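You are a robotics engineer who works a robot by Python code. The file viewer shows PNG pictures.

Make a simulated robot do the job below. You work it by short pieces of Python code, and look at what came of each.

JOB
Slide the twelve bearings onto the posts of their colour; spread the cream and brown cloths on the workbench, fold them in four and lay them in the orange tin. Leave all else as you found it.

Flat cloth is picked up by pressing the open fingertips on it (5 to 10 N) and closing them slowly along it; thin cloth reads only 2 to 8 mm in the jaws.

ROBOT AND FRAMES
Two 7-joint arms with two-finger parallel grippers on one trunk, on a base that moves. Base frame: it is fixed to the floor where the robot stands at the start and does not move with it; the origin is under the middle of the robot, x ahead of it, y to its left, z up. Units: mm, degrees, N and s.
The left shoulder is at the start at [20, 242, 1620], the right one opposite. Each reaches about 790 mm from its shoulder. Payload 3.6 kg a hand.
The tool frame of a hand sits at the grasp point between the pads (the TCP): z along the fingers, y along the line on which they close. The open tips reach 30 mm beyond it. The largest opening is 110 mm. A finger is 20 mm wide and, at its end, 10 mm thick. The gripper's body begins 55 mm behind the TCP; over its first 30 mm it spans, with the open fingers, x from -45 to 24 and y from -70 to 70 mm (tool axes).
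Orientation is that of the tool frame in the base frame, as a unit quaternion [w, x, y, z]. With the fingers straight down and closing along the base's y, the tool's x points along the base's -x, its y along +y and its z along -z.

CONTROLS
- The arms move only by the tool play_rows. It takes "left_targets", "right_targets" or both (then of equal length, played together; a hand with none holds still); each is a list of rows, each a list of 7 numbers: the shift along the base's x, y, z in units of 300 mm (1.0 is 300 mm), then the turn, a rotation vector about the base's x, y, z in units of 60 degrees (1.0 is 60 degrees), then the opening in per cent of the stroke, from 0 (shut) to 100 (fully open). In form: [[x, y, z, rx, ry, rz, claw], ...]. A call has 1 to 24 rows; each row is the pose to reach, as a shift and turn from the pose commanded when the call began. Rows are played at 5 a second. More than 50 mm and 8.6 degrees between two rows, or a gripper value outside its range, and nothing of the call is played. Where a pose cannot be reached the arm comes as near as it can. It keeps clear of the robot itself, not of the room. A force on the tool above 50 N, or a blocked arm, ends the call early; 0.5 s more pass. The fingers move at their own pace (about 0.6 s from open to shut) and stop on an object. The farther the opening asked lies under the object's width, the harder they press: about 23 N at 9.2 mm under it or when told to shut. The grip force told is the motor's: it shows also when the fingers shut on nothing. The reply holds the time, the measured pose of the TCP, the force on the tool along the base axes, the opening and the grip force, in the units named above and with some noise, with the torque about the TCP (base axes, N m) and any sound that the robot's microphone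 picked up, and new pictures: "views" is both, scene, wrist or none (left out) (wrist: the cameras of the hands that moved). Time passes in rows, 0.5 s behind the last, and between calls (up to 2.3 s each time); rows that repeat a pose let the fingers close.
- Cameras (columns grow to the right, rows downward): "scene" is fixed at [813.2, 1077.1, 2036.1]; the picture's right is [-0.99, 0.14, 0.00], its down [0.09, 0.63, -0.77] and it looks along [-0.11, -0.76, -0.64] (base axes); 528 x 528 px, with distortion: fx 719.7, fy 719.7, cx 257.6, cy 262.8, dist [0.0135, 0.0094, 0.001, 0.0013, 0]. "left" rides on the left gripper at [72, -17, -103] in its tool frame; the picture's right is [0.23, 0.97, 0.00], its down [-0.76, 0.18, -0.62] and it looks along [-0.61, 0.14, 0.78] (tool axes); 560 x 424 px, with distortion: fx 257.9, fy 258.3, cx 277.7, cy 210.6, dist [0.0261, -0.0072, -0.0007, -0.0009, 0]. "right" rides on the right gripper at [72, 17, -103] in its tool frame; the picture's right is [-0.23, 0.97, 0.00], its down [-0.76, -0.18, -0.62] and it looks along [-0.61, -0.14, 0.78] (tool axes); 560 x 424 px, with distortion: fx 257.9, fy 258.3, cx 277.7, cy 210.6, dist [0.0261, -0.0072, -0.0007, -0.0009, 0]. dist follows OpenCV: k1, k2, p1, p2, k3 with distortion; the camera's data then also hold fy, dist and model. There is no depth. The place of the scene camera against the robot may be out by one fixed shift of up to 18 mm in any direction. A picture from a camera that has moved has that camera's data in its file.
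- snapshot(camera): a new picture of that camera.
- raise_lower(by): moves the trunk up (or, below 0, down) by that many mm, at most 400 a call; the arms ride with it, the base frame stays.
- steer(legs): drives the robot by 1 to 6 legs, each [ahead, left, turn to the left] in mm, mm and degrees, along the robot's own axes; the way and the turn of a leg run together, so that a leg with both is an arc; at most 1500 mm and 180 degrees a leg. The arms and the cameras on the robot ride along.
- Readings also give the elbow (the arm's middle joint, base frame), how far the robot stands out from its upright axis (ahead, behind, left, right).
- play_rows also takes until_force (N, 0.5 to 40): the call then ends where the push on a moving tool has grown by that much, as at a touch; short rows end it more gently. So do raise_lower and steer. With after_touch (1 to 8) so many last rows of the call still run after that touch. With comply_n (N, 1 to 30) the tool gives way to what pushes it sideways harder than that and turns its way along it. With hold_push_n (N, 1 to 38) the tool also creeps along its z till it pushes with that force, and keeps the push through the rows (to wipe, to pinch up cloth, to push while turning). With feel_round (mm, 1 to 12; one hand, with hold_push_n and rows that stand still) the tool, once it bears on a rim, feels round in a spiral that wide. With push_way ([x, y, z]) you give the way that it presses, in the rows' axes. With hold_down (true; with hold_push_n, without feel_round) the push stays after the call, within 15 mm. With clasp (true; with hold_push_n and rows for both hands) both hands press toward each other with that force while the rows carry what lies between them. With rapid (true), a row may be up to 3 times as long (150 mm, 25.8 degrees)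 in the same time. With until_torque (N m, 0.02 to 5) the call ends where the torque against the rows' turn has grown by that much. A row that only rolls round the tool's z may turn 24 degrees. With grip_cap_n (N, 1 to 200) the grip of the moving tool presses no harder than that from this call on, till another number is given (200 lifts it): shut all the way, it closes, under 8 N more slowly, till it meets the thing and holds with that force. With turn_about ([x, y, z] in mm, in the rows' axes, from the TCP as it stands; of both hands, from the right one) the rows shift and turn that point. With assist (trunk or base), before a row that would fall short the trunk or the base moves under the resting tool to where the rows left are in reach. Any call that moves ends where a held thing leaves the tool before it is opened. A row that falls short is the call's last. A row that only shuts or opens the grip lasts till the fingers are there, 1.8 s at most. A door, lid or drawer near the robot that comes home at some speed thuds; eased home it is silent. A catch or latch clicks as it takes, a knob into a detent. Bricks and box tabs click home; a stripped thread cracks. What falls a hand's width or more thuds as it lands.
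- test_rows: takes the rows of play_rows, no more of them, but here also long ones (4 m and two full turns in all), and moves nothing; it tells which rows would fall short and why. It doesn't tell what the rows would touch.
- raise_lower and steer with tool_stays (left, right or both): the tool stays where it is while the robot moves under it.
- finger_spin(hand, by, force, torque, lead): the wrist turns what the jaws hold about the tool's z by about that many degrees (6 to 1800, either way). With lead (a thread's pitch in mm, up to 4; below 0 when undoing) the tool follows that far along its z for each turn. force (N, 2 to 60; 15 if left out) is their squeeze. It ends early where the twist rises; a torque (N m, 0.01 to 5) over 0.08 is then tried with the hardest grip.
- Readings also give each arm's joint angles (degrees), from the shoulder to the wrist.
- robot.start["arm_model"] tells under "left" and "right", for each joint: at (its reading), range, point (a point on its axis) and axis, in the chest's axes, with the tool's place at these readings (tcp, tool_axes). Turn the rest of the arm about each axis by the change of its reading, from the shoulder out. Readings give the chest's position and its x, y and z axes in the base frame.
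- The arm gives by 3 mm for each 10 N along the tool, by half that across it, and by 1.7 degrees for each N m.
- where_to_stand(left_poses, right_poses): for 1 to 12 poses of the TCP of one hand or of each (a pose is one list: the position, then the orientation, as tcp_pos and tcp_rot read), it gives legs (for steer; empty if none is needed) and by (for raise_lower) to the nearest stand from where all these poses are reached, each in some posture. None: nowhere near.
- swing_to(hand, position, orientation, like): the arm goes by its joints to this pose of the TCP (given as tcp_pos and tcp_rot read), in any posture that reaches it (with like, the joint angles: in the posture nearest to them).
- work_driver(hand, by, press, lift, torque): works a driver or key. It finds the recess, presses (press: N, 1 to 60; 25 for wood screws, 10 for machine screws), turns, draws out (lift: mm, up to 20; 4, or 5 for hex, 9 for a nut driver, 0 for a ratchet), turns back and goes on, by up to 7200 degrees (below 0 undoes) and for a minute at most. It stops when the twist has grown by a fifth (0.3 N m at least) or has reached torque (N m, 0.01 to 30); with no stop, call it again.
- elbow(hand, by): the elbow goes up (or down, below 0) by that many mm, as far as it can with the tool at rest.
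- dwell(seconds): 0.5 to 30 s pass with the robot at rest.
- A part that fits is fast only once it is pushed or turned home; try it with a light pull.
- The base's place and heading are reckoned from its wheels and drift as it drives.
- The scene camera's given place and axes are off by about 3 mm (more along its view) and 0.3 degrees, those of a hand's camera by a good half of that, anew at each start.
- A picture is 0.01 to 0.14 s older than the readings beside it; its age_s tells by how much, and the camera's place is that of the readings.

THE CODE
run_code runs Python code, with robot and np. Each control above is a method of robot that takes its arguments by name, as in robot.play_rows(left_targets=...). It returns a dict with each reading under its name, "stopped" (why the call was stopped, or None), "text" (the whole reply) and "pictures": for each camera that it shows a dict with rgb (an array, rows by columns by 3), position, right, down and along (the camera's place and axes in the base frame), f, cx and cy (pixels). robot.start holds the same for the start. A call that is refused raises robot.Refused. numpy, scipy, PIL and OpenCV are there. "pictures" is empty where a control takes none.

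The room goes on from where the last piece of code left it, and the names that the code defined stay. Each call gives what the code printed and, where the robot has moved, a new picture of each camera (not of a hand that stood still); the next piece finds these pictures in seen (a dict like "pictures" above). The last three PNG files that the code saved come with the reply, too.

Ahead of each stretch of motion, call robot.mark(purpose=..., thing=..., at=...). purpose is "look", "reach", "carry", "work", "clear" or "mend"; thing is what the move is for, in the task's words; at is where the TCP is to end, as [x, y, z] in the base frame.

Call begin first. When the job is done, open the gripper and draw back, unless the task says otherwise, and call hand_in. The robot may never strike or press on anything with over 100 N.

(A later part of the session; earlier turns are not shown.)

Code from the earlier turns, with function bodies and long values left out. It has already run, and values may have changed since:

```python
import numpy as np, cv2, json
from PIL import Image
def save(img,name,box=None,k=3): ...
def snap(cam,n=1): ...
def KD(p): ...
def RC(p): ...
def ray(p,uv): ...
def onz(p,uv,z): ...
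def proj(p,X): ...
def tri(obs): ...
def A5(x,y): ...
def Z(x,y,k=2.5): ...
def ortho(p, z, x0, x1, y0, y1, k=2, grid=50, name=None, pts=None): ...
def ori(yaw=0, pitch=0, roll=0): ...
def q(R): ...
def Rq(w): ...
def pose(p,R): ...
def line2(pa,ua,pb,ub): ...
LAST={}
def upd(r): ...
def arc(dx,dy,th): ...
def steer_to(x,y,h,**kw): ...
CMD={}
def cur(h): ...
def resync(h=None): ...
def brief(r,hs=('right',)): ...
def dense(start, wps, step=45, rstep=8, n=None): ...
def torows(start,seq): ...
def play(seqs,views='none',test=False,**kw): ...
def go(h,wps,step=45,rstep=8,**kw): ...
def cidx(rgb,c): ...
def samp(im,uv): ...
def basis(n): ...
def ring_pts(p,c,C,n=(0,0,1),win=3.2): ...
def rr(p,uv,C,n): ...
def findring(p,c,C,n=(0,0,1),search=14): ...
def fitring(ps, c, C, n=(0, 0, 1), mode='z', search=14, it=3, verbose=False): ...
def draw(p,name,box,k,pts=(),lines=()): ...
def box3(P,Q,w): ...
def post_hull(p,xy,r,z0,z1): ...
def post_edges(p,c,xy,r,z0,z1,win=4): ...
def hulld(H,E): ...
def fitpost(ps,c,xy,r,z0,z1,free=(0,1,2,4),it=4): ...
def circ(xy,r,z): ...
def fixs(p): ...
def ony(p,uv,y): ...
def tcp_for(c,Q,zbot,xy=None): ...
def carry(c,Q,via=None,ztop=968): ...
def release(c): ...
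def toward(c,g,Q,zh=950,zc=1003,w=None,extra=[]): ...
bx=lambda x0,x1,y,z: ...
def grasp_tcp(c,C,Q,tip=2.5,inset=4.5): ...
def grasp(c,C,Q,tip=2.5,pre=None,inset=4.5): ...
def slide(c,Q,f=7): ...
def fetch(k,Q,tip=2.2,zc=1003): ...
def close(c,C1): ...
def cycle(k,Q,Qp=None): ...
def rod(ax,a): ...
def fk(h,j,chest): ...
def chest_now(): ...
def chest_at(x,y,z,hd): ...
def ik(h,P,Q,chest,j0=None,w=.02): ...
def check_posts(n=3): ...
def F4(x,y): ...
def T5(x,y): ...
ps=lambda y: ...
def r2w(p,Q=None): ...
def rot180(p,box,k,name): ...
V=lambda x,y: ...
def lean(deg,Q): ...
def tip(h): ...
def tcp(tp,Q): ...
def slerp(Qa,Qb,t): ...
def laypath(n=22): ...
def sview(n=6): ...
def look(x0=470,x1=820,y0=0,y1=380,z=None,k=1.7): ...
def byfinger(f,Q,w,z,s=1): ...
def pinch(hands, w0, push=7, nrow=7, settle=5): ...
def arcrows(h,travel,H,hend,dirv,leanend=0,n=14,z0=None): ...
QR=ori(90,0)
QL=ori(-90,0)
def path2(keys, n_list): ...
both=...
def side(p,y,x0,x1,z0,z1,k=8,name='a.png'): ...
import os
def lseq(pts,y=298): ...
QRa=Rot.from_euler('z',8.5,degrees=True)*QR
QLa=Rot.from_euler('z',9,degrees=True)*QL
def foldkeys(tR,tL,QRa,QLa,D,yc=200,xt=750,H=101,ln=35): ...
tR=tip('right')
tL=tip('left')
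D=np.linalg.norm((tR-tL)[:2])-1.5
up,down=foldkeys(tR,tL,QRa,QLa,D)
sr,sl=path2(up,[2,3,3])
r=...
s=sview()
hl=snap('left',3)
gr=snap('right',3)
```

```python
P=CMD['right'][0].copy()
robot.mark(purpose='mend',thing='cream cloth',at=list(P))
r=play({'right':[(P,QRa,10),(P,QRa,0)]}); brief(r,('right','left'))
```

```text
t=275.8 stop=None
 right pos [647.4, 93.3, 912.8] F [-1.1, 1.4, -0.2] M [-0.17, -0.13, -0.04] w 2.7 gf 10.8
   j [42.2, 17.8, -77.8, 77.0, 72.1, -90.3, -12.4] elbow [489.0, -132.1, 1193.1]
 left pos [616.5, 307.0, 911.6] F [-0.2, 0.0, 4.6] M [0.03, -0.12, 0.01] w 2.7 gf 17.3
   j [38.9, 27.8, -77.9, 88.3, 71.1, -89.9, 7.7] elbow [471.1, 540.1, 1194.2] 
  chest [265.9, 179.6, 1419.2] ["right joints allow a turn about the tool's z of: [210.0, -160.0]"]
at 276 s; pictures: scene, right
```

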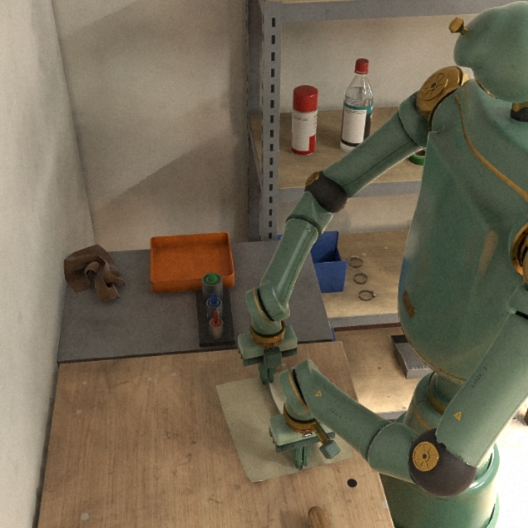

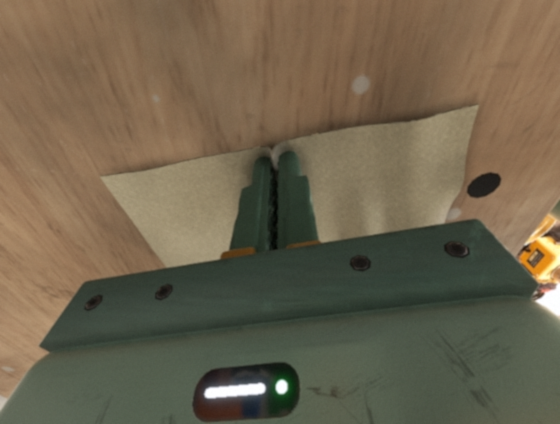

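```python
tR=tip('right'); tL=tip('left')
up,down=foldkeys(tR,tL,QRa,QLa,D)
sr,sl=path2(up,[2,3,3])
robot.mark(purpose='work',thing='cream cloth',at=list(sr[-1][0]))
r=play({'right':sr,'left':sl}); brief(r,('right','left'))
s=sview(); hl=snap('left',3); gr=snap('right',3)
a=np.array(Image.fromarray(s['rgb']).crop((170,320,330,480)).resize((720,720),Image.BICUBIC))
side(hl,321,660,840,850,1030,k=4,name='c.png'); b=np.array(Image.open('c.png'))
side(gr,79,660,840,850,1030,k=4,name='c.png'); c=np.array(Image.open('c.png')); os.remove('c.png')
Image.fromarray(np.hstack([a,b,c])).save('a.png')
```

```text
t=278.0 stop=None
 right pos [739.5, 91.7, 1029.8] F [-1.0, 1.6, -1.2] M [-0.19, -0.18, -0.11] w 2.7 gf 10.9
   j [51.2, 21.1, -73.8, 88.7, 64.2, -95.6, 2.9] elbow [519.1, -150.0, 1232.0]
 left pos [739.8, 307.2, 1030.2] F [-0.2, 0.0, 0.5] M [-0.02, 0.04, 0.01] w 2.7 gf 17.2
   j [51.1, 28.9, -73.8, 93.2, 65.4, -92.8, 0.7] elbow [514.0, 545.0, 1240.9] 
  chest [265.9, 179.6, 1419.2] ["left joints allow a turn about the tool's z of: [180.0, -210.0]", "right joints allow a turn about the tool's z of: [200.0, -180.0]"]
at 280 s; pictures: scene, right, left
```

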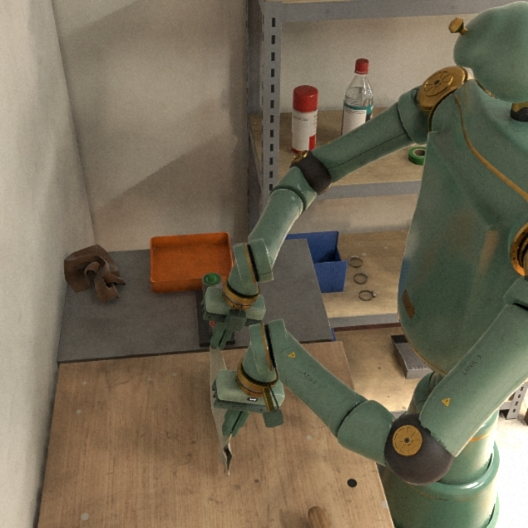

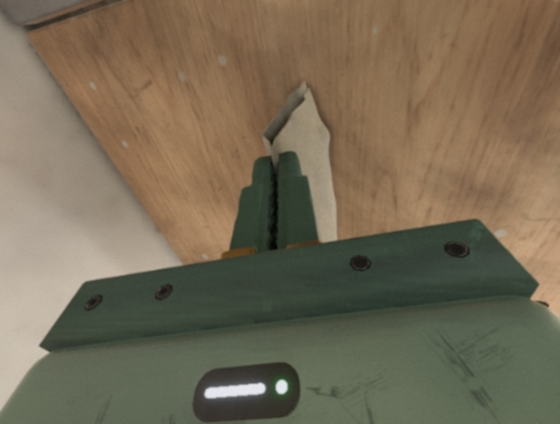

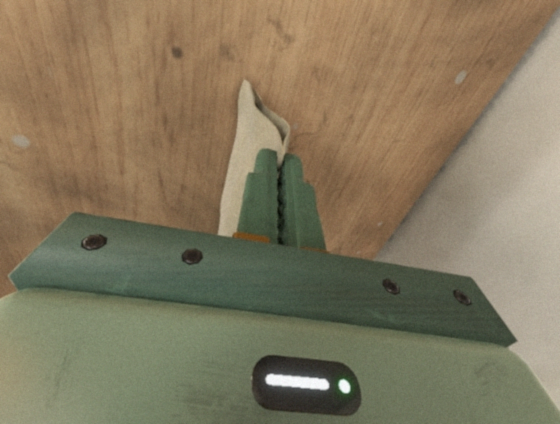

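View /workdir/runs/start0/a.png

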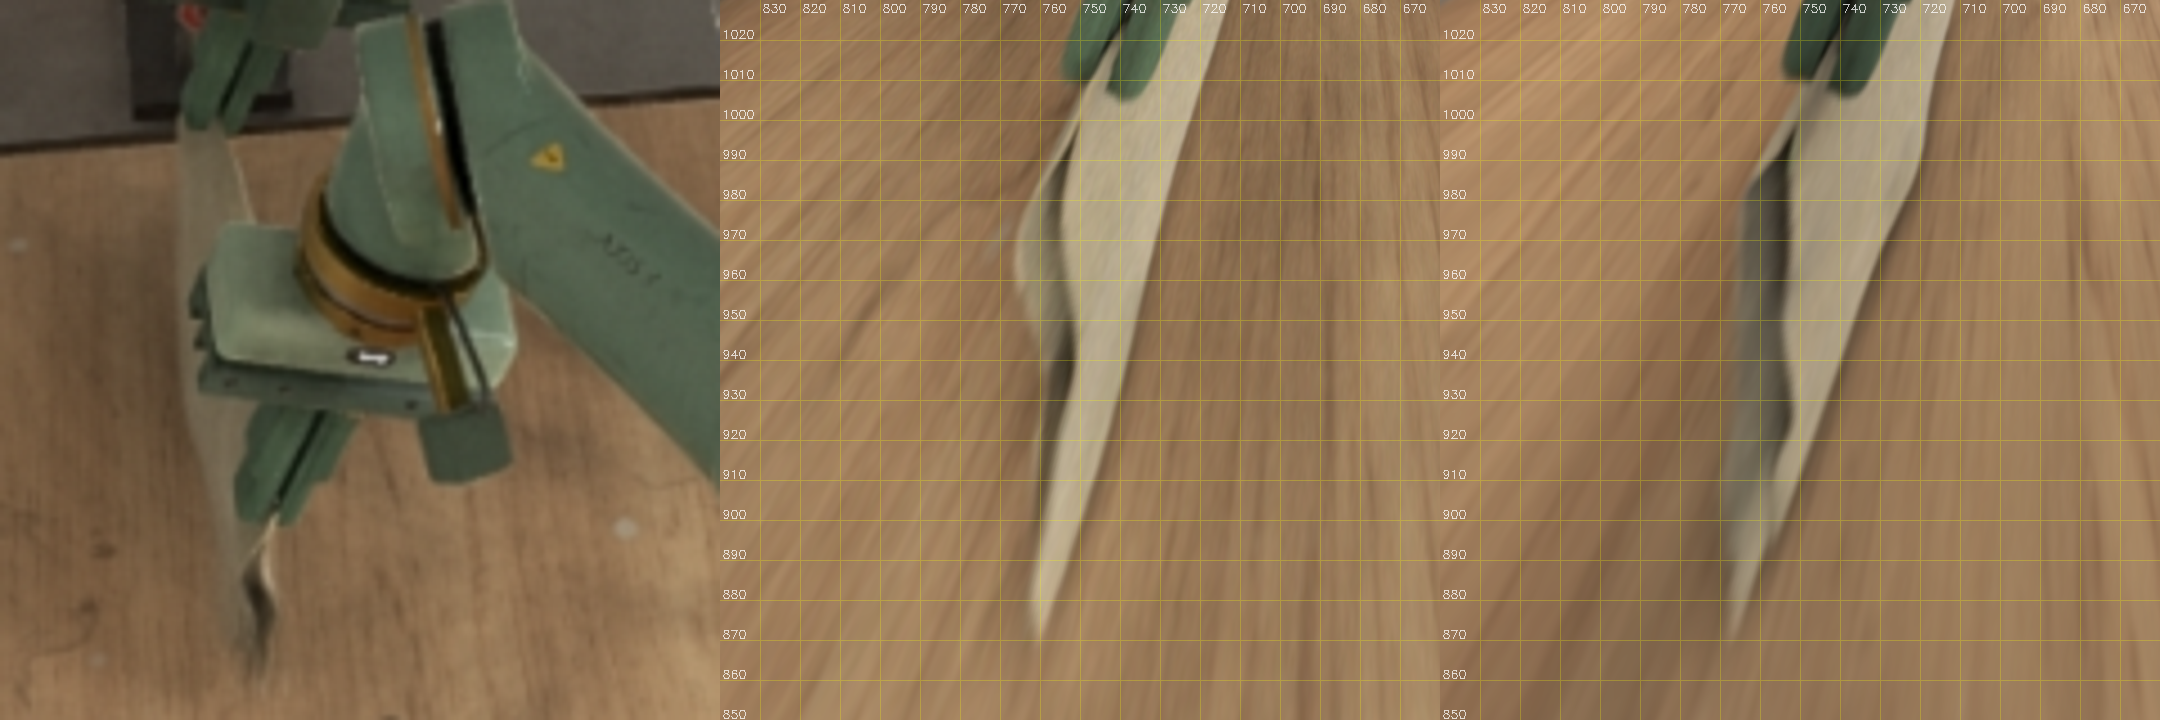

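```python
down[0]=(tip('right'),CMD['right'][1],tip('left'),CMD['left'][1])
sr,sl=path2(down,[2,3,3,2])
robot.mark(purpose='work',thing='cream cloth',at=list(sr[-1][0]))
r=play({'right':sr,'left':sl}); brief(r,('right','left'))
s,hl,gr=look(560,810,40,360,885,1.8); both(hl,gr)
```

```text
t=283.1 stop=None
 right pos [620.4, 92.5, 912.5] F [-1.1, 1.7, -0.8] M [-0.17, -0.18, -0.17] w 2.7 gf 10.6
   j [30.4, 24.9, -85.3, 95.8, 20.1, -83.5, 21.0] elbow [429.0, -167.9, 1163.0]
 left pos [620.4, 307.0, 913.5] F [-0.1, 0.5, 0.5] M [-0.06, 0.05, -0.02] w 2.7 gf 17.3
   j [28.8, 32.3, -83.2, 100.1, 19.3, -80.0, 18.5] elbow [422.0, 562.1, 1174.0] 
  chest [265.9, 179.7, 1419.2] ["left joints allow a turn about the tool's z of: [240.0, -190.0]", "right joints allow a turn about the tool's z of: [180.0, -240.0]"]
at 283 s; pictures: scene, right, left, a.png, b.png
```

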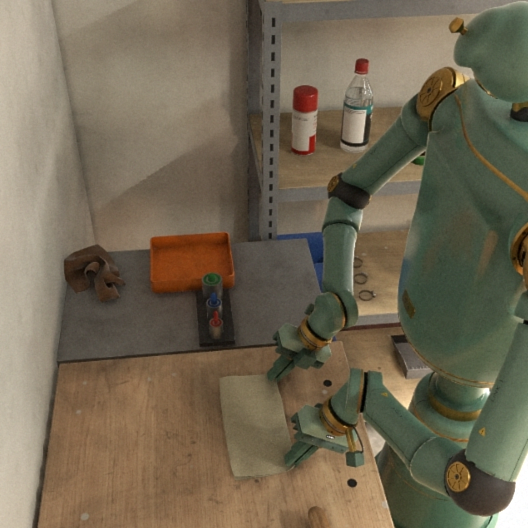

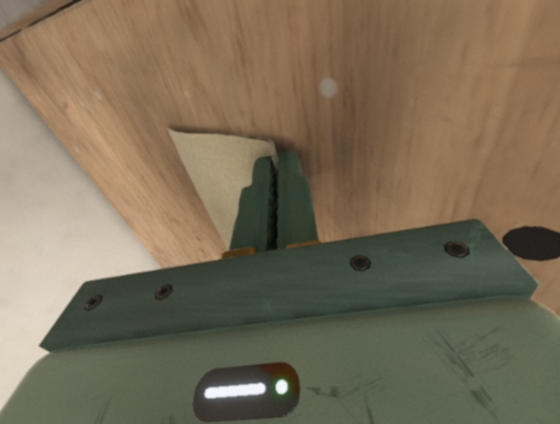

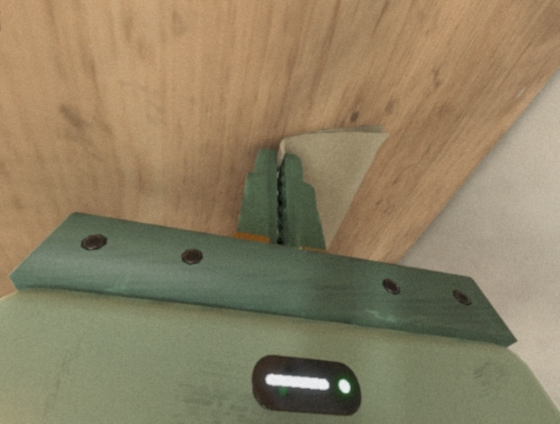

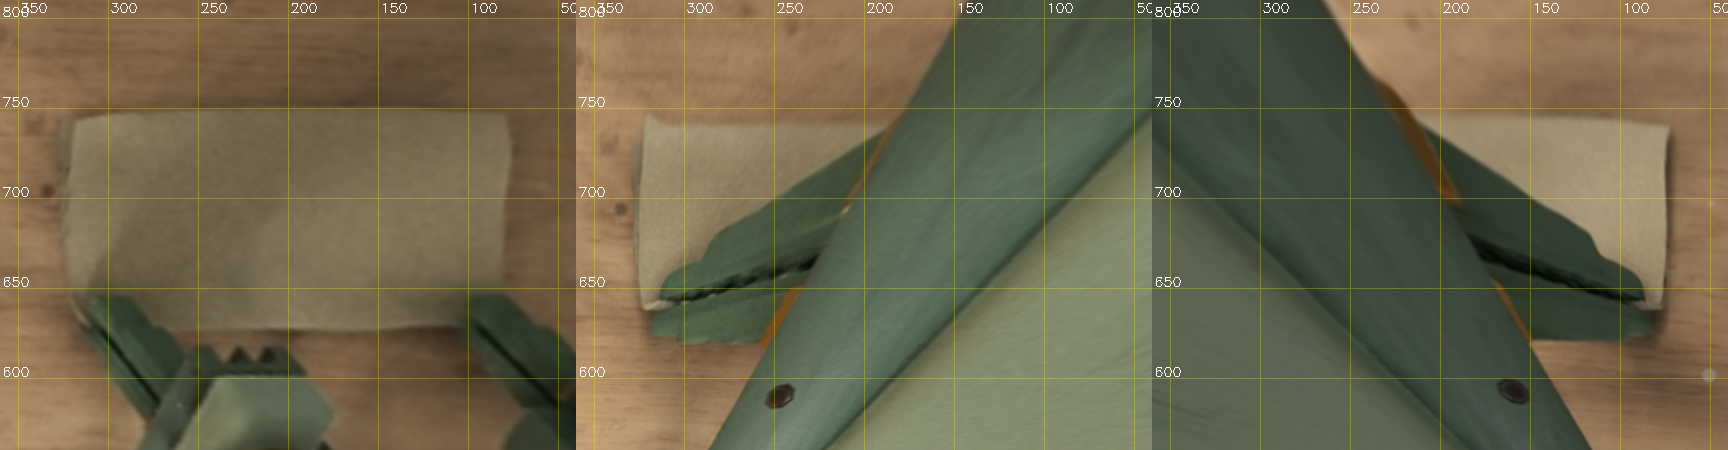

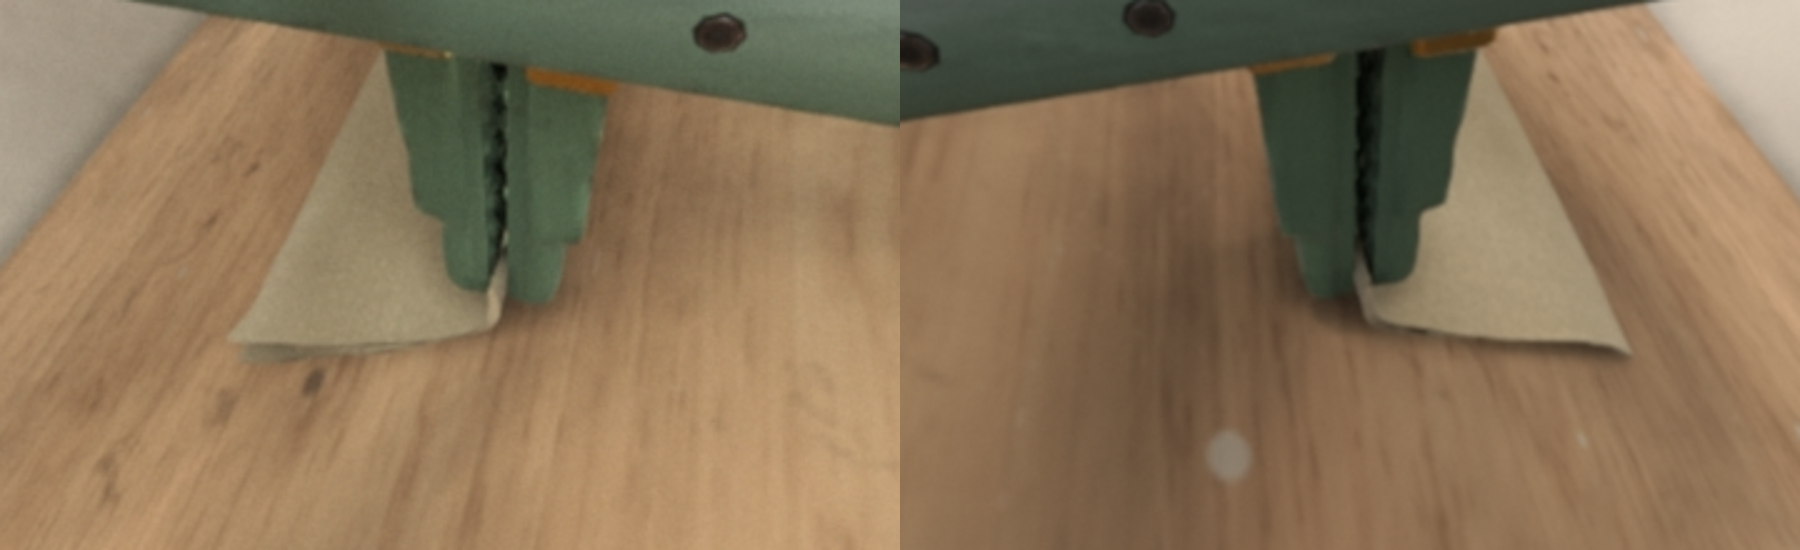

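```python
np.set_printoptions(precision=0,suppress=True,linewidth=200)
for nm,ch in (('C',chest_now()),('C low',chest_at(266,180,1330,0)),('B',chest_at(210,33,1400,36)),('Blow',chest_at(210,33,1290,36))):
  for Qn,Q0 in (('QR',QR),('yaw60',ori(60)),('QL',QL)):
    j0=np.array(LAST['right_joint angles'])
    for tp,ln in (((850,-281,1030),15),((740,-281,895),30)):
        Q=lean(ln,Q0); j,e,pts=ik('right',tcp(tp,Q),Q,ch,j0); j0=j
        print(nm,Qn,tp,'err %.1f'%e,j,'elbow',pts[3],'wrist',pts[5])
np.set_printoptions(precision=2)
s=sview(8)
ortho(s,920,640,1120,-420,-130,3,20,'a.png');
```

```text
C QR (850, -281, 1030) err 0.0 [ 57.  36. -44.  41.  80. -82. -72.] elbow [ 511. -232. 1288.] wrist [ 793. -281. 1243.]
C QR (740, -281, 895) err 0.0 [ 20.  49. -39.  69.  61. -42. -69.] elbow [ 373. -286. 1219.] wrist [ 630. -281. 1086.]
C yaw60 (850, -281, 1030) err 0.0 [ 56.  36. -43.  41.  79. -82. -42.] elbow [ 511. -232. 1287.] wrist [ 793. -281. 1243.]
C yaw60 (740, -281, 895) err 0.0 [ 19.  48. -38.  69.  61. -42. -40.] elbow [ 372. -284. 1217.] wrist [ 630. -281. 1086.]
C QL (850, -281, 1030) err 0.0 [ 54.  34. -33.  41.  73. -86. 107.] elbow [ 511. -224. 1278.] wrist [ 793. -281. 1242.]
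C QL (740, -281, 895) err 0.0 [ 15.  44. -26.  69.  59. -48. 105.] elbow [ 363. -269. 1198.] wrist [ 630. -281. 1086.]
C low QR (850, -281, 1030) err 0.0 [ 60.  43. -43.  55.  88. -97. -60.] elbow [ 505. -260. 1227.] wrist [ 793. -281. 1243.]
C low QR (740, -281, 895) err 0.0 [ 20.  62. -40.  87.  66. -51. -55.] elbow [ 362. -328. 1184.] wrist [ 630. -281. 1086.]
C low yaw60 (850, -281, 1030) err 0.0 [ 60.  43. -43.  55.  87. -98. -30.] elbow [ 505. -260. 1226.] wrist [ 793. -281. 1243.]
C low yaw60 (740, -281, 895) err 0.0 [ 20.  62. -40.  87.  66. -51. -25.] elbow [ 362. -328. 1183.] wrist [ 630. -281. 1086.]
C low QL (850, -281, 1030) err 0.1 [ 103.   41. -144.   55.  -66.   54. -106.] elbow [ 531. -253. 1363.] wrist [ 793. -281. 1242.]
C low QL (740, -281, 895) err 0.1 [  76.   67. -119.   87. -132.   26.  -47.] elbow [ 425. -338. 1281.] wrist [ 630. -281. 1086.]
B QR (850, -281, 1030) err 0.0 [ 43.  91. -74.  88.  95. -55. -36.] elbow [ 569. -391. 1389.] wrist [ 793. -281. 1242.]
B QR (740, -281, 895) err 0.1 [ 14.  85. -80. 100.   7. -38.  43.] elbow [ 564. -389. 1346.] wrist [ 630. -281. 1086.]
B yaw60 (850, -281, 1030) err 0.0 [ 43.  91. -74.  88.  95. -55.  -6.] elbow [ 569. -391. 1389.] wrist [ 793. -281. 1242.]
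B yaw60 (740, -281, 895) err 0.1 [ 14.  85. -80. 100.   7. -38.  73.] elbow [ 564. -389. 1346.] wrist [ 630. -281. 1086.]
B QL (850, -281, 1030) err 0.1 [-48. 122. -20.  88. -50.  16. -75.] elbow [ 636. -290. 1485.] wrist [ 793. -281. 1243.]
B QL (740, -281, 895) err 11.6 [ -41.   45.   16.   99. -161.   48.  -62.] elbow [ 405. -405. 1221.] wrist [ 636. -294. 1088.]
Blow QR (850, -281, 1030) err 0.0 [  -4.   57.   32.   95.   95. -128.  -24.] elbow [ 538. -360. 1131.] wrist [ 793. -281. 1242.]
Blow QR (740, -281, 895) err 0.0 [-31.  23.  41. 119.  56. -89. -49.] elbow [ 350. -339. 1040.] wrist [ 630. -281. 1086.]
Blow yaw60 (850, -281, 1030) err 0.0 [  -4.   57.   32.   95.   95. -127.    6.] elbow [ 538. -362. 1133.] wrist [ 793. -281. 1242.]
Blow yaw60 (740, -281, 895) err 0.0 [-31.  24.  41. 119.  56. -88. -18.] elbow [ 350. -341. 1042.] wrist [ 630. -281. 1086.]
Blow QL (850, -281, 1030) err 0.0 [-23. 129. -34.  95. -49.  28. -82.] elbow [ 593. -299. 1451.] wrist [ 793. -281. 1242.]
Blow QL (740, -281, 895) err 0.0 [-47. 121. -35. 119.  -8. -41. -91.] elbow [ 630. -301. 1374.] wrist [ 630. -281. 1086.]
at 283 s; pictures: a.png
```

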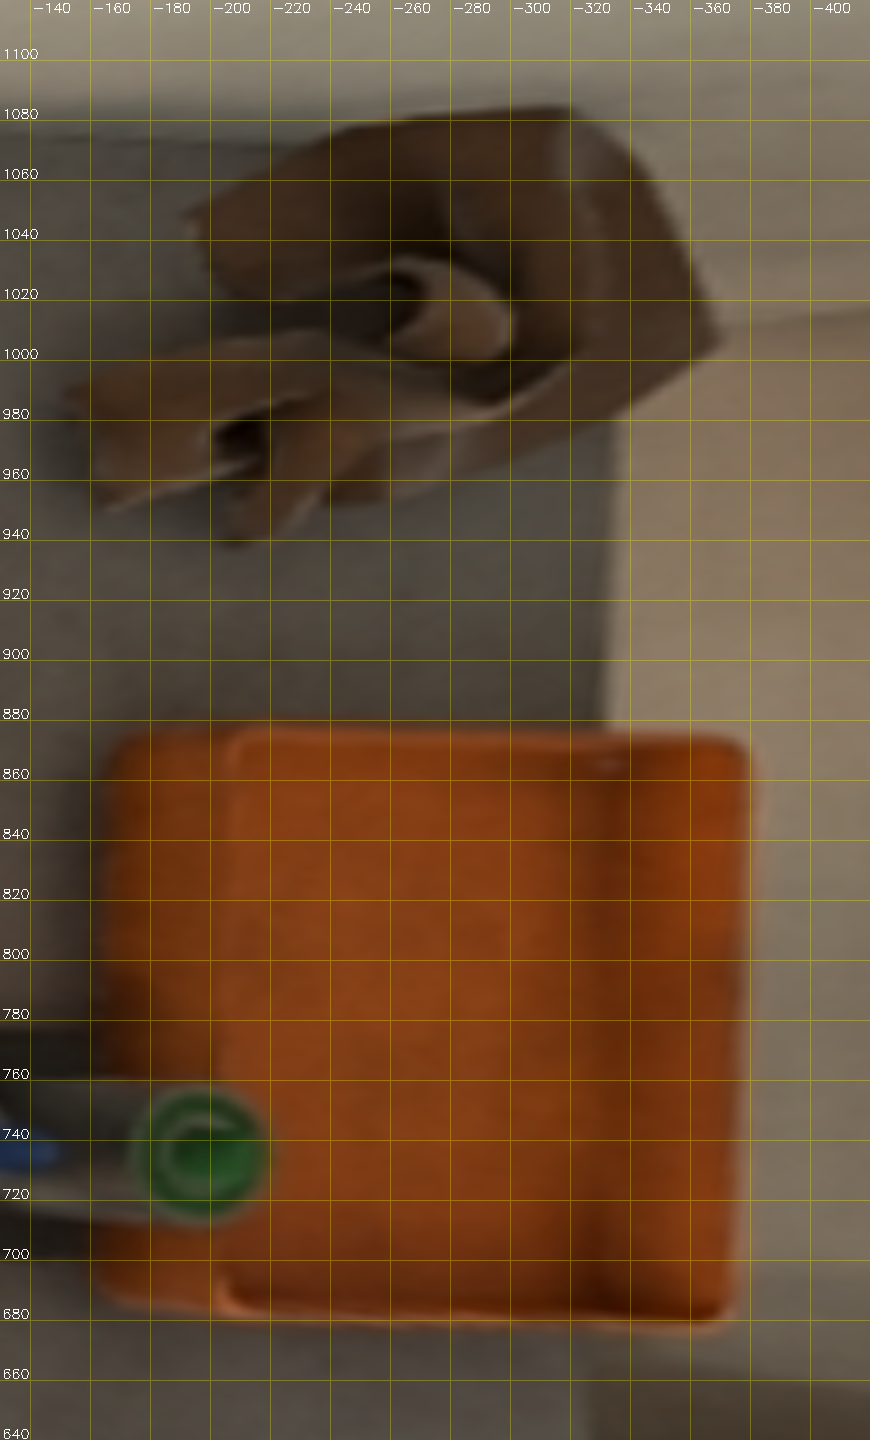

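```python
PR,Qr,_=CMD['right']; PL,Ql,_=CMD['left']
ax=np.array([np.sin(np.radians(35)),0,-np.cos(np.radians(35))]); up_=np.array([np.cos(np.radians(35)),0,np.sin(np.radians(35))])
sr=[(PR+up_*3,Qr,20),(PR+up_*7,Qr,20),(PR+up_*7-ax*8,Qr,20),(PR+up_*7-ax*26,Qr,20)]
sl=[(PL+up_*3,Ql,20),(PL+up_*7,Ql,20),(PL+up_*7-ax*8,Ql,20),(PL+up_*7-ax*26,Ql,20)]
Q2=ori(0)
sr+=dense(sr[-1],[((620,110,975),lean(28,ori(75)),30),((686,199,985),Q2,44)],rstep=8.4)
sl+=dense(sl[-1],[((600,330,990),None,30),((560,430,1190),lean(45,ori(-60)),50)],step=24)
print(len(sr),len(sl))
t=play({'right':sr,'left':sl},test=True)
if 'every row' in t['text']:
    robot.mark(purpose='clear',thing='cream cloth',at=[686,199,985])
    r=play({'right':sr,'left':sl}); brief(r,('right','left'))
s=sview(); gr=snap('right',3)
Image.fromarray(np.hstack([ortho(q_,885,580,800,50,350,3,20) for q_ in(s,gr)])).save('a.png')
```

```text
16 17
TEST 17 left hand would fall short: row 13, 14, 15, 16, 17 (row 13: joint 4 at its end (1 is at the shoulder); short by 8.0 mm and 1.0 degrees; the last pose is in reach with the trunk moved by 100.0 mm; with assist the robot looks for a place from which the rows are in reach)
at 283 s; pictures: scene, a.png
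```

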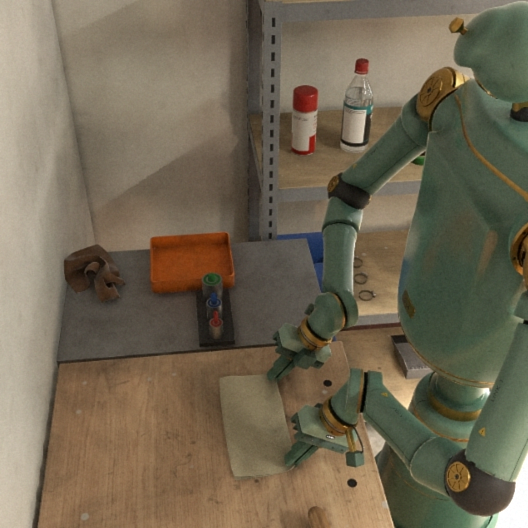

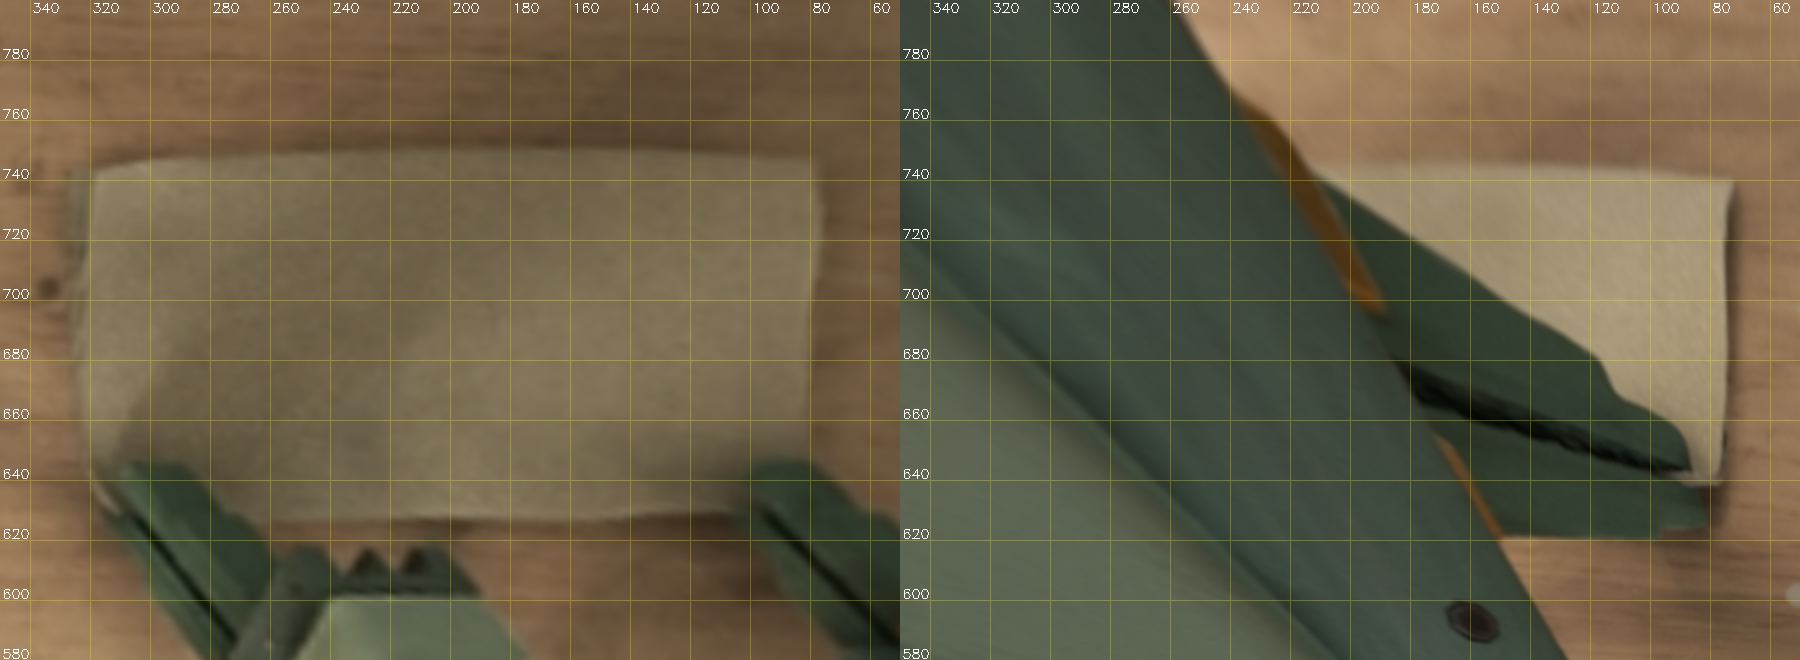

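```python
sl=sl[:4]+dense(sl[3],[((600,335,990),None,30),((640,530,1100),lean(45,ori(-55)),50)],step=24)
t=play({'right':sr,'left':sl},test=True)
if 'every row' in t['text']:
    robot.mark(purpose='clear',thing='cream cloth',at=[686,199,985])
    r=play({'right':sr,'left':sl}); brief(r,('right','left'))
s=sview(); gr=snap('right',3)
Image.fromarray(np.hstack([ortho(q_,885,580,800,50,350,3,20) for q_ in(s,gr)])).save('a.png')
```

```text
TEST 17 every row is in reach
t=287.0 stop=None
 right pos [686.2, 198.2, 981.6] F [-0.3, 0.9, -0.5] M [-0.11, -0.05, -0.02] w 44.1 gf 0.1
   j [33.1, -10.9, -40.7, 63.9, 52.4, -117.1, 80.3] elbow [462.9, 14.2, 1174.9]
 left pos [640.0, 530.8, 1096.7] F [0.6, 0.3, 0.5] M [-0.03, 0.09, -0.01] w 49.9 gf 0.0
   j [26.8, 81.5, -65.0, 129.8, 22.3, -56.3, 41.6] elbow [333.0, 724.8, 1360.0] 
  chest [265.8, 179.8, 1419.7] ["left joints allow a turn about the tool's z of: [220.0, -220.0]", "right joints allow a turn about the tool's z of: [20.0, -260.0]"]
at 287 s; pictures: scene, right, left, a.png
```

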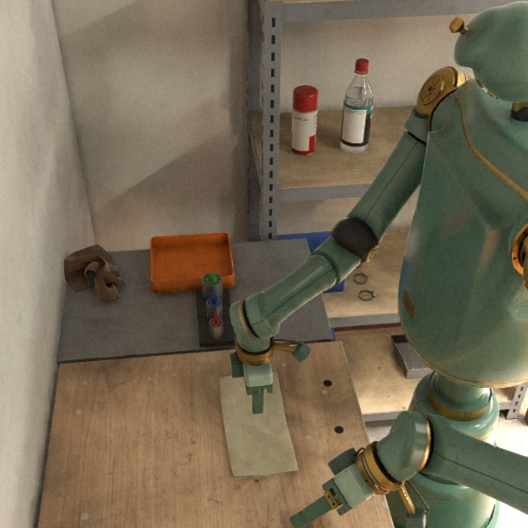

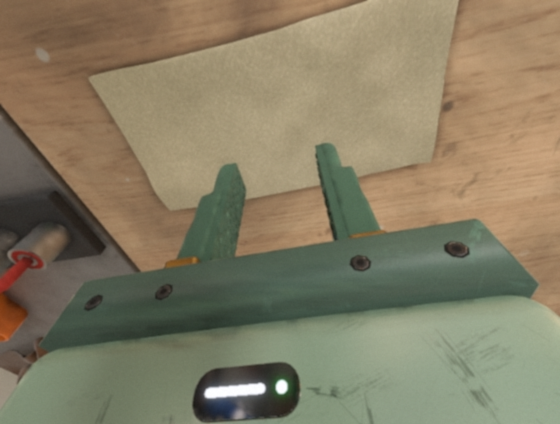

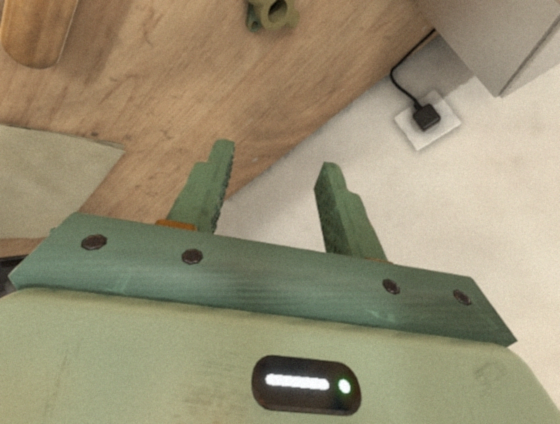

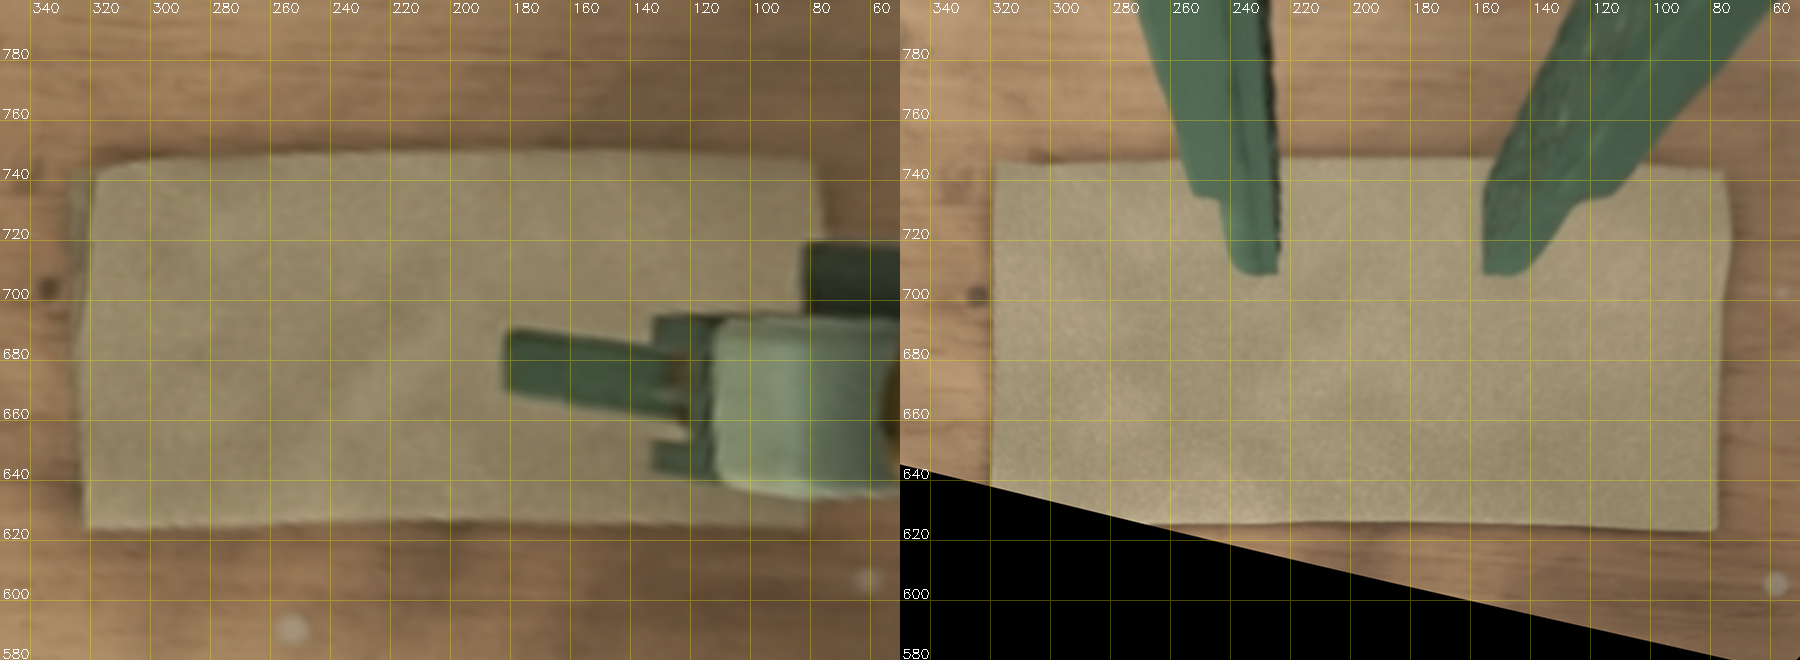

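```python
def pinch(hands,w0,push=7,settle=4,step=7.5):
    r=play({h:dense(CMD[h],[(np.r_[P[:2],P[2]+10],Q,w0),(P,Q,w0)]) for h,(P,Q,d) in hands.items()})
    n=int(np.ceil((w0-14)/step)); ws=list(np.linspace(w0,14,n+1)[1:])+[0]
    seqs={h:[(P,Q,w0)]*settle+[(P+np.array(d)*(1-w/w0),Q,w) for w in ws] for h,(P,Q,d) in hands.items()}
    r=play(seqs,hold_push_n=push)
    for h in hands: CMD[h][2]=0
    brief(r,tuple(hands)); return r
robot.mark(purpose='reach',thing='cream cloth',at=[686,198,914])
r=pinch({'right':(np.array([686,198.5,917.]),Q2,(0,0,0))},46)
s=sview(); gr=snap('right',3)
Image.fromarray(np.hstack([ortho(q_,885,580,800,50,350,3,20) for q_ in(s,gr)])).save('a.png')
```

```text
t=291.5 stop=None
 right pos [686.7, 198.1, 911.6] F [-0.2, 1.2, 7.5] M [-0.1, -0.08, -0.03] w 2.3 gf 23.2
   j [35.3, -12.0, -45.6, 46.5, 45.1, -94.6, 69.4] elbow [470.0, 20.9, 1182.1] 
  chest [265.5, 180.1, 1419.7] ["right joints allow a turn about the tool's z of: [20.0, -250.0]"]
at 292 s; pictures: scene, right, a.png
```

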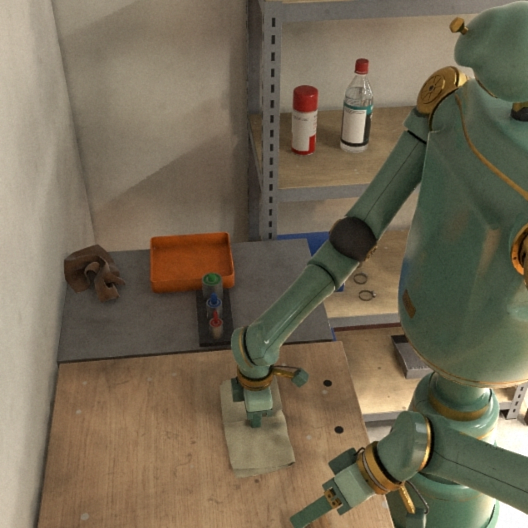

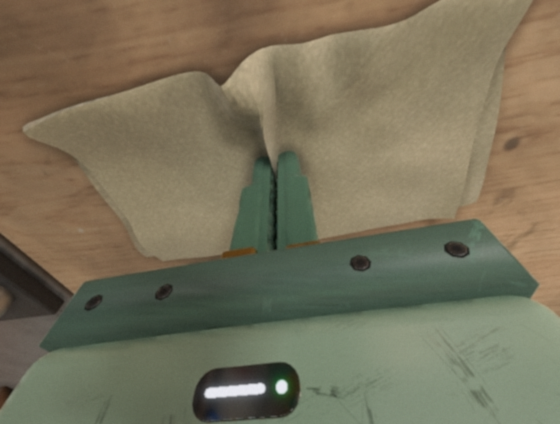

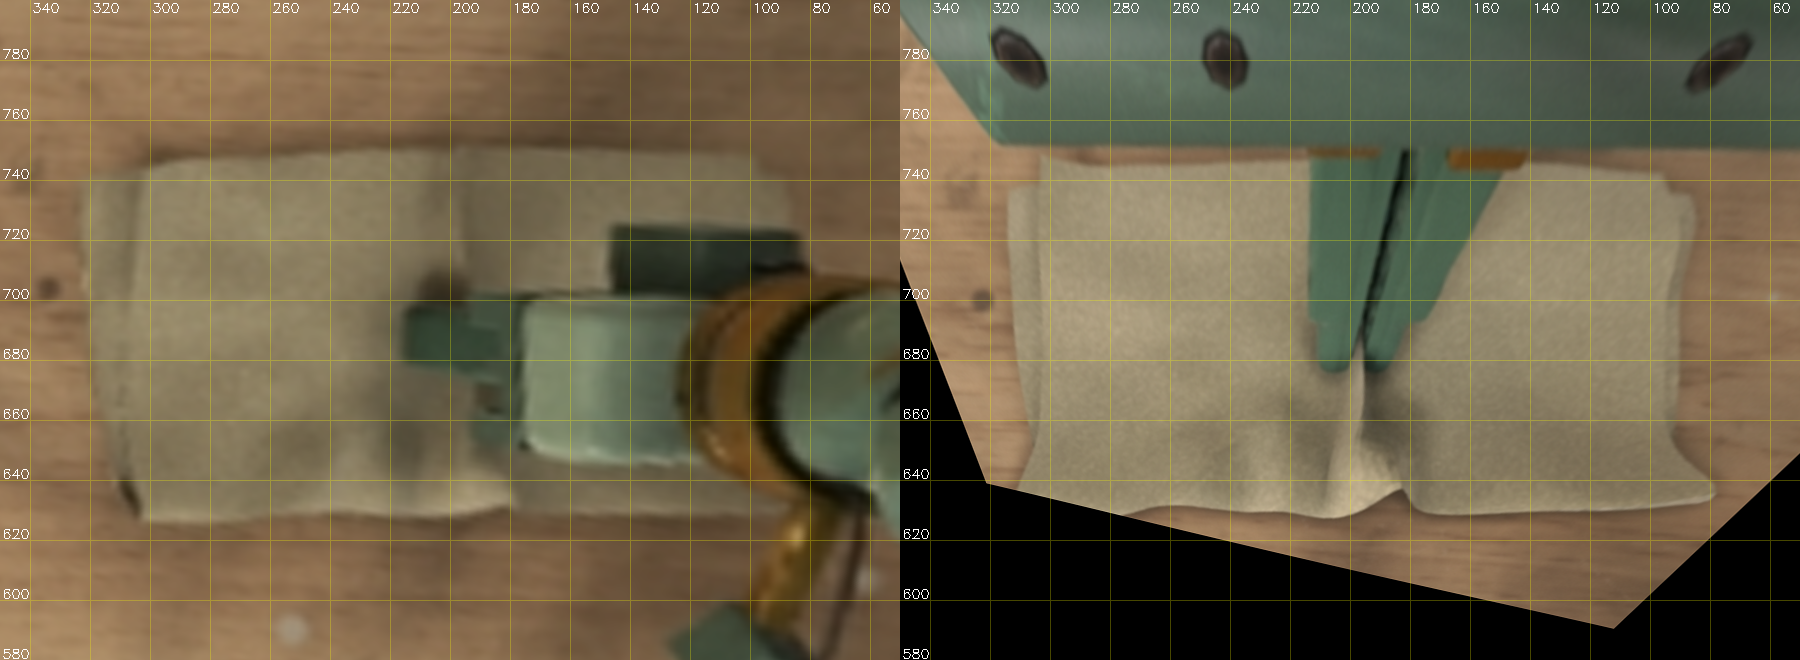

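```python
P=CMD['right'][0].copy()
robot.mark(purpose='work',thing='cream cloth',at=list(P+[0,0,50]))
r=go('right',[(P+[0,0,50],Q2,0)],step=17); brief(r)
s=sview(); gr=snap('right',3); hl=snap('left',3)
Image.fromarray(np.hstack([ortho(q_,885,580,800,50,350,3,20) for q_ in(s,gr)])).save('a.png')
```

```text
t=292.6 stop=None
 right pos [686.6, 196.2, 959.0] F [-0.3, 1.1, -0.6] M [-0.14, -0.05, -0.02] w 2.3 gf 23.2
   j [33.2, -11.1, -41.2, 59.1, 49.2, -110.8, 76.3] elbow [463.0, 15.0, 1175.1] 
  chest [265.9, 179.9, 1419.7] ["right joints allow a turn about the tool's z of: [10.0, -260.0]"]
at 293 s; pictures: scene, right, a.png
```

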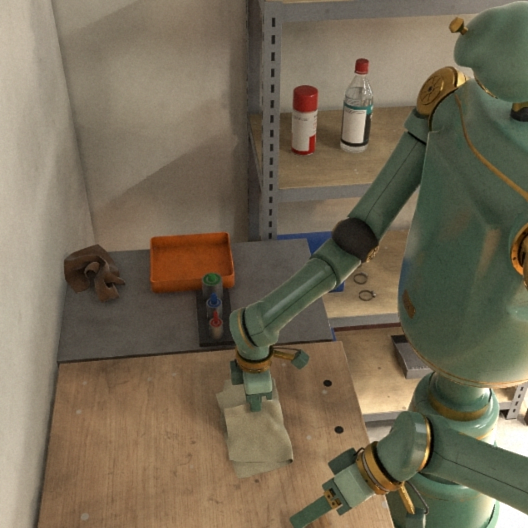

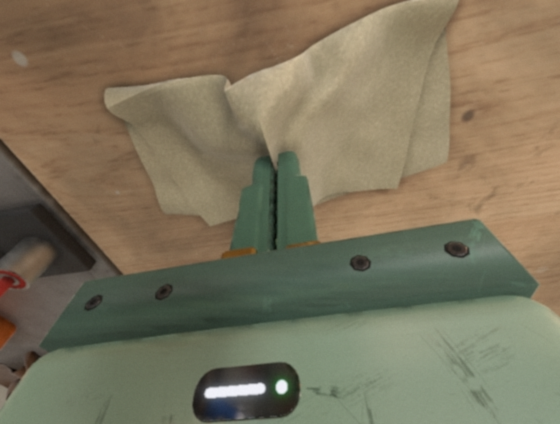

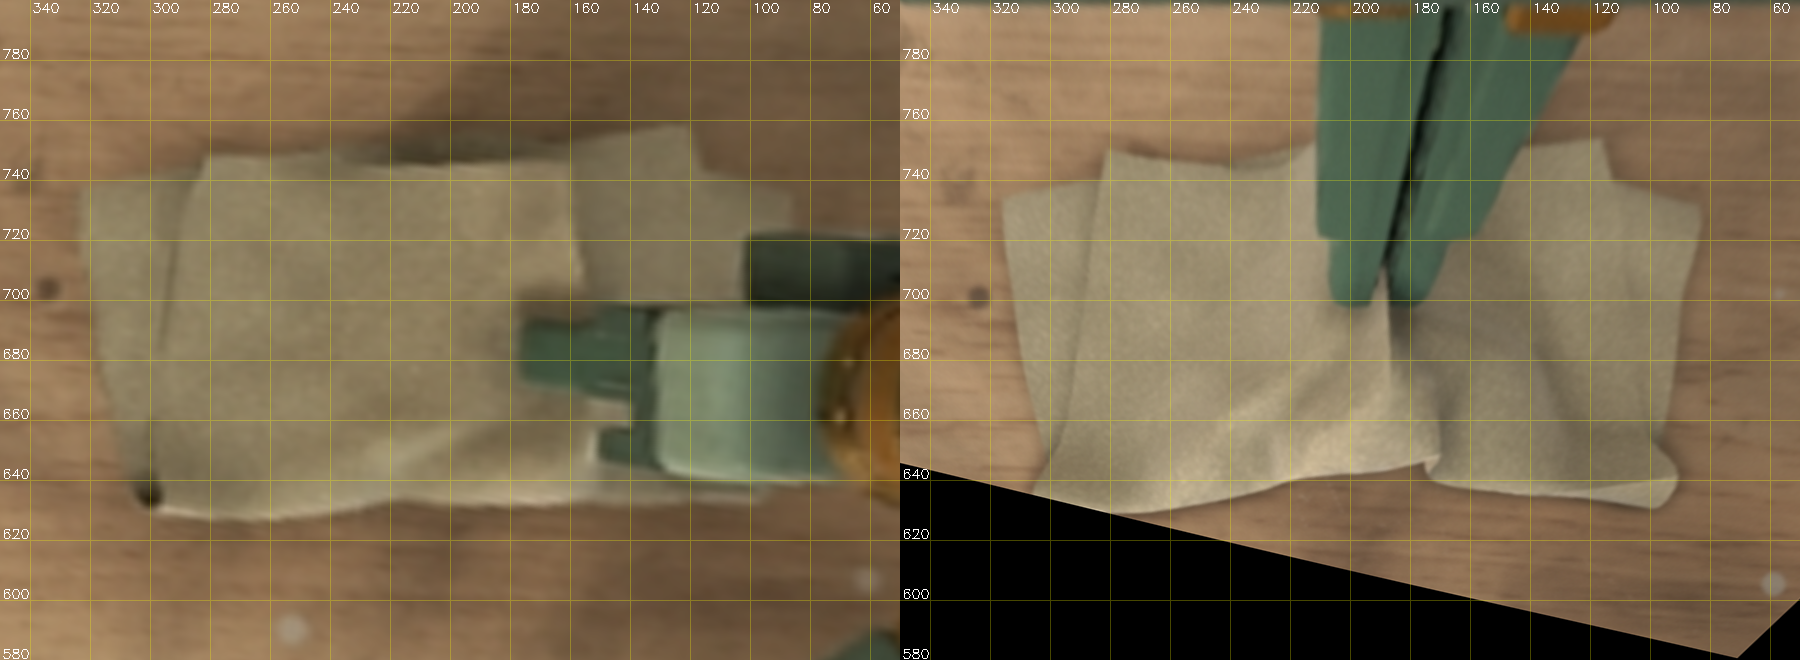

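```python
P=CMD['right'][0].copy()
Qsr=ori(90,5); Qsl=ori(-90,5)
sr=[(P+[0,0,-6],Q2,24),(P+[0,0,-4],Q2,40),(P+[0,0,14],Q2,46)]
sr+=dense(sr[-1],[((690,170,985),ori(25,2),50),((695,122,950),Qsr,50)],rstep=8.4)
sl=dense(CMD['left'],[((670,370,1010),lean(12,ori(-82,3)),50),((695,282,950),Qsl,50)],step=24)
print(len(sr),len(sl))
t=play({'right':sr,'left':sl},test=True)
if 'every row' in t['text']:
    robot.mark(purpose='mend',thing='cream cloth',at=[695,122,950])
    r=play({'right':sr,'left':sl}); brief(r,('right','left'))
s,hl,gr=look(580,800,50,350,886,2)
```

```text
14 13
TEST 14 every row is in reach
t=295.8 stop=None
 right pos [695.2, 120.8, 947.0] F [-1.1, 1.7, -1.0] M [-0.21, -0.16, -0.04] w 50.3 gf 0.1
   j [36.2, 7.3, -53.1, 69.2, 66.4, -102.0, -14.9] elbow [477.1, -80.2, 1174.0]
 left pos [694.9, 282.0, 946.8] F [0.0, 0.3, 0.8] M [-0.03, 0.0, 0.02] w 49.9 gf 0.2
   j [48.8, 21.7, -77.4, 75.1, 81.4, -85.8, -12.0] elbow [515.1, 508.1, 1222.8] 
  chest [266.1, 180.2, 1419.9] ["left joints allow a turn about the tool's z of: [160.0, -190.0]", "right joints allow a turn about the tool's z of: [160.0, -160.0]"]
at 296 s; pictures: scene, right, left, a.png
```

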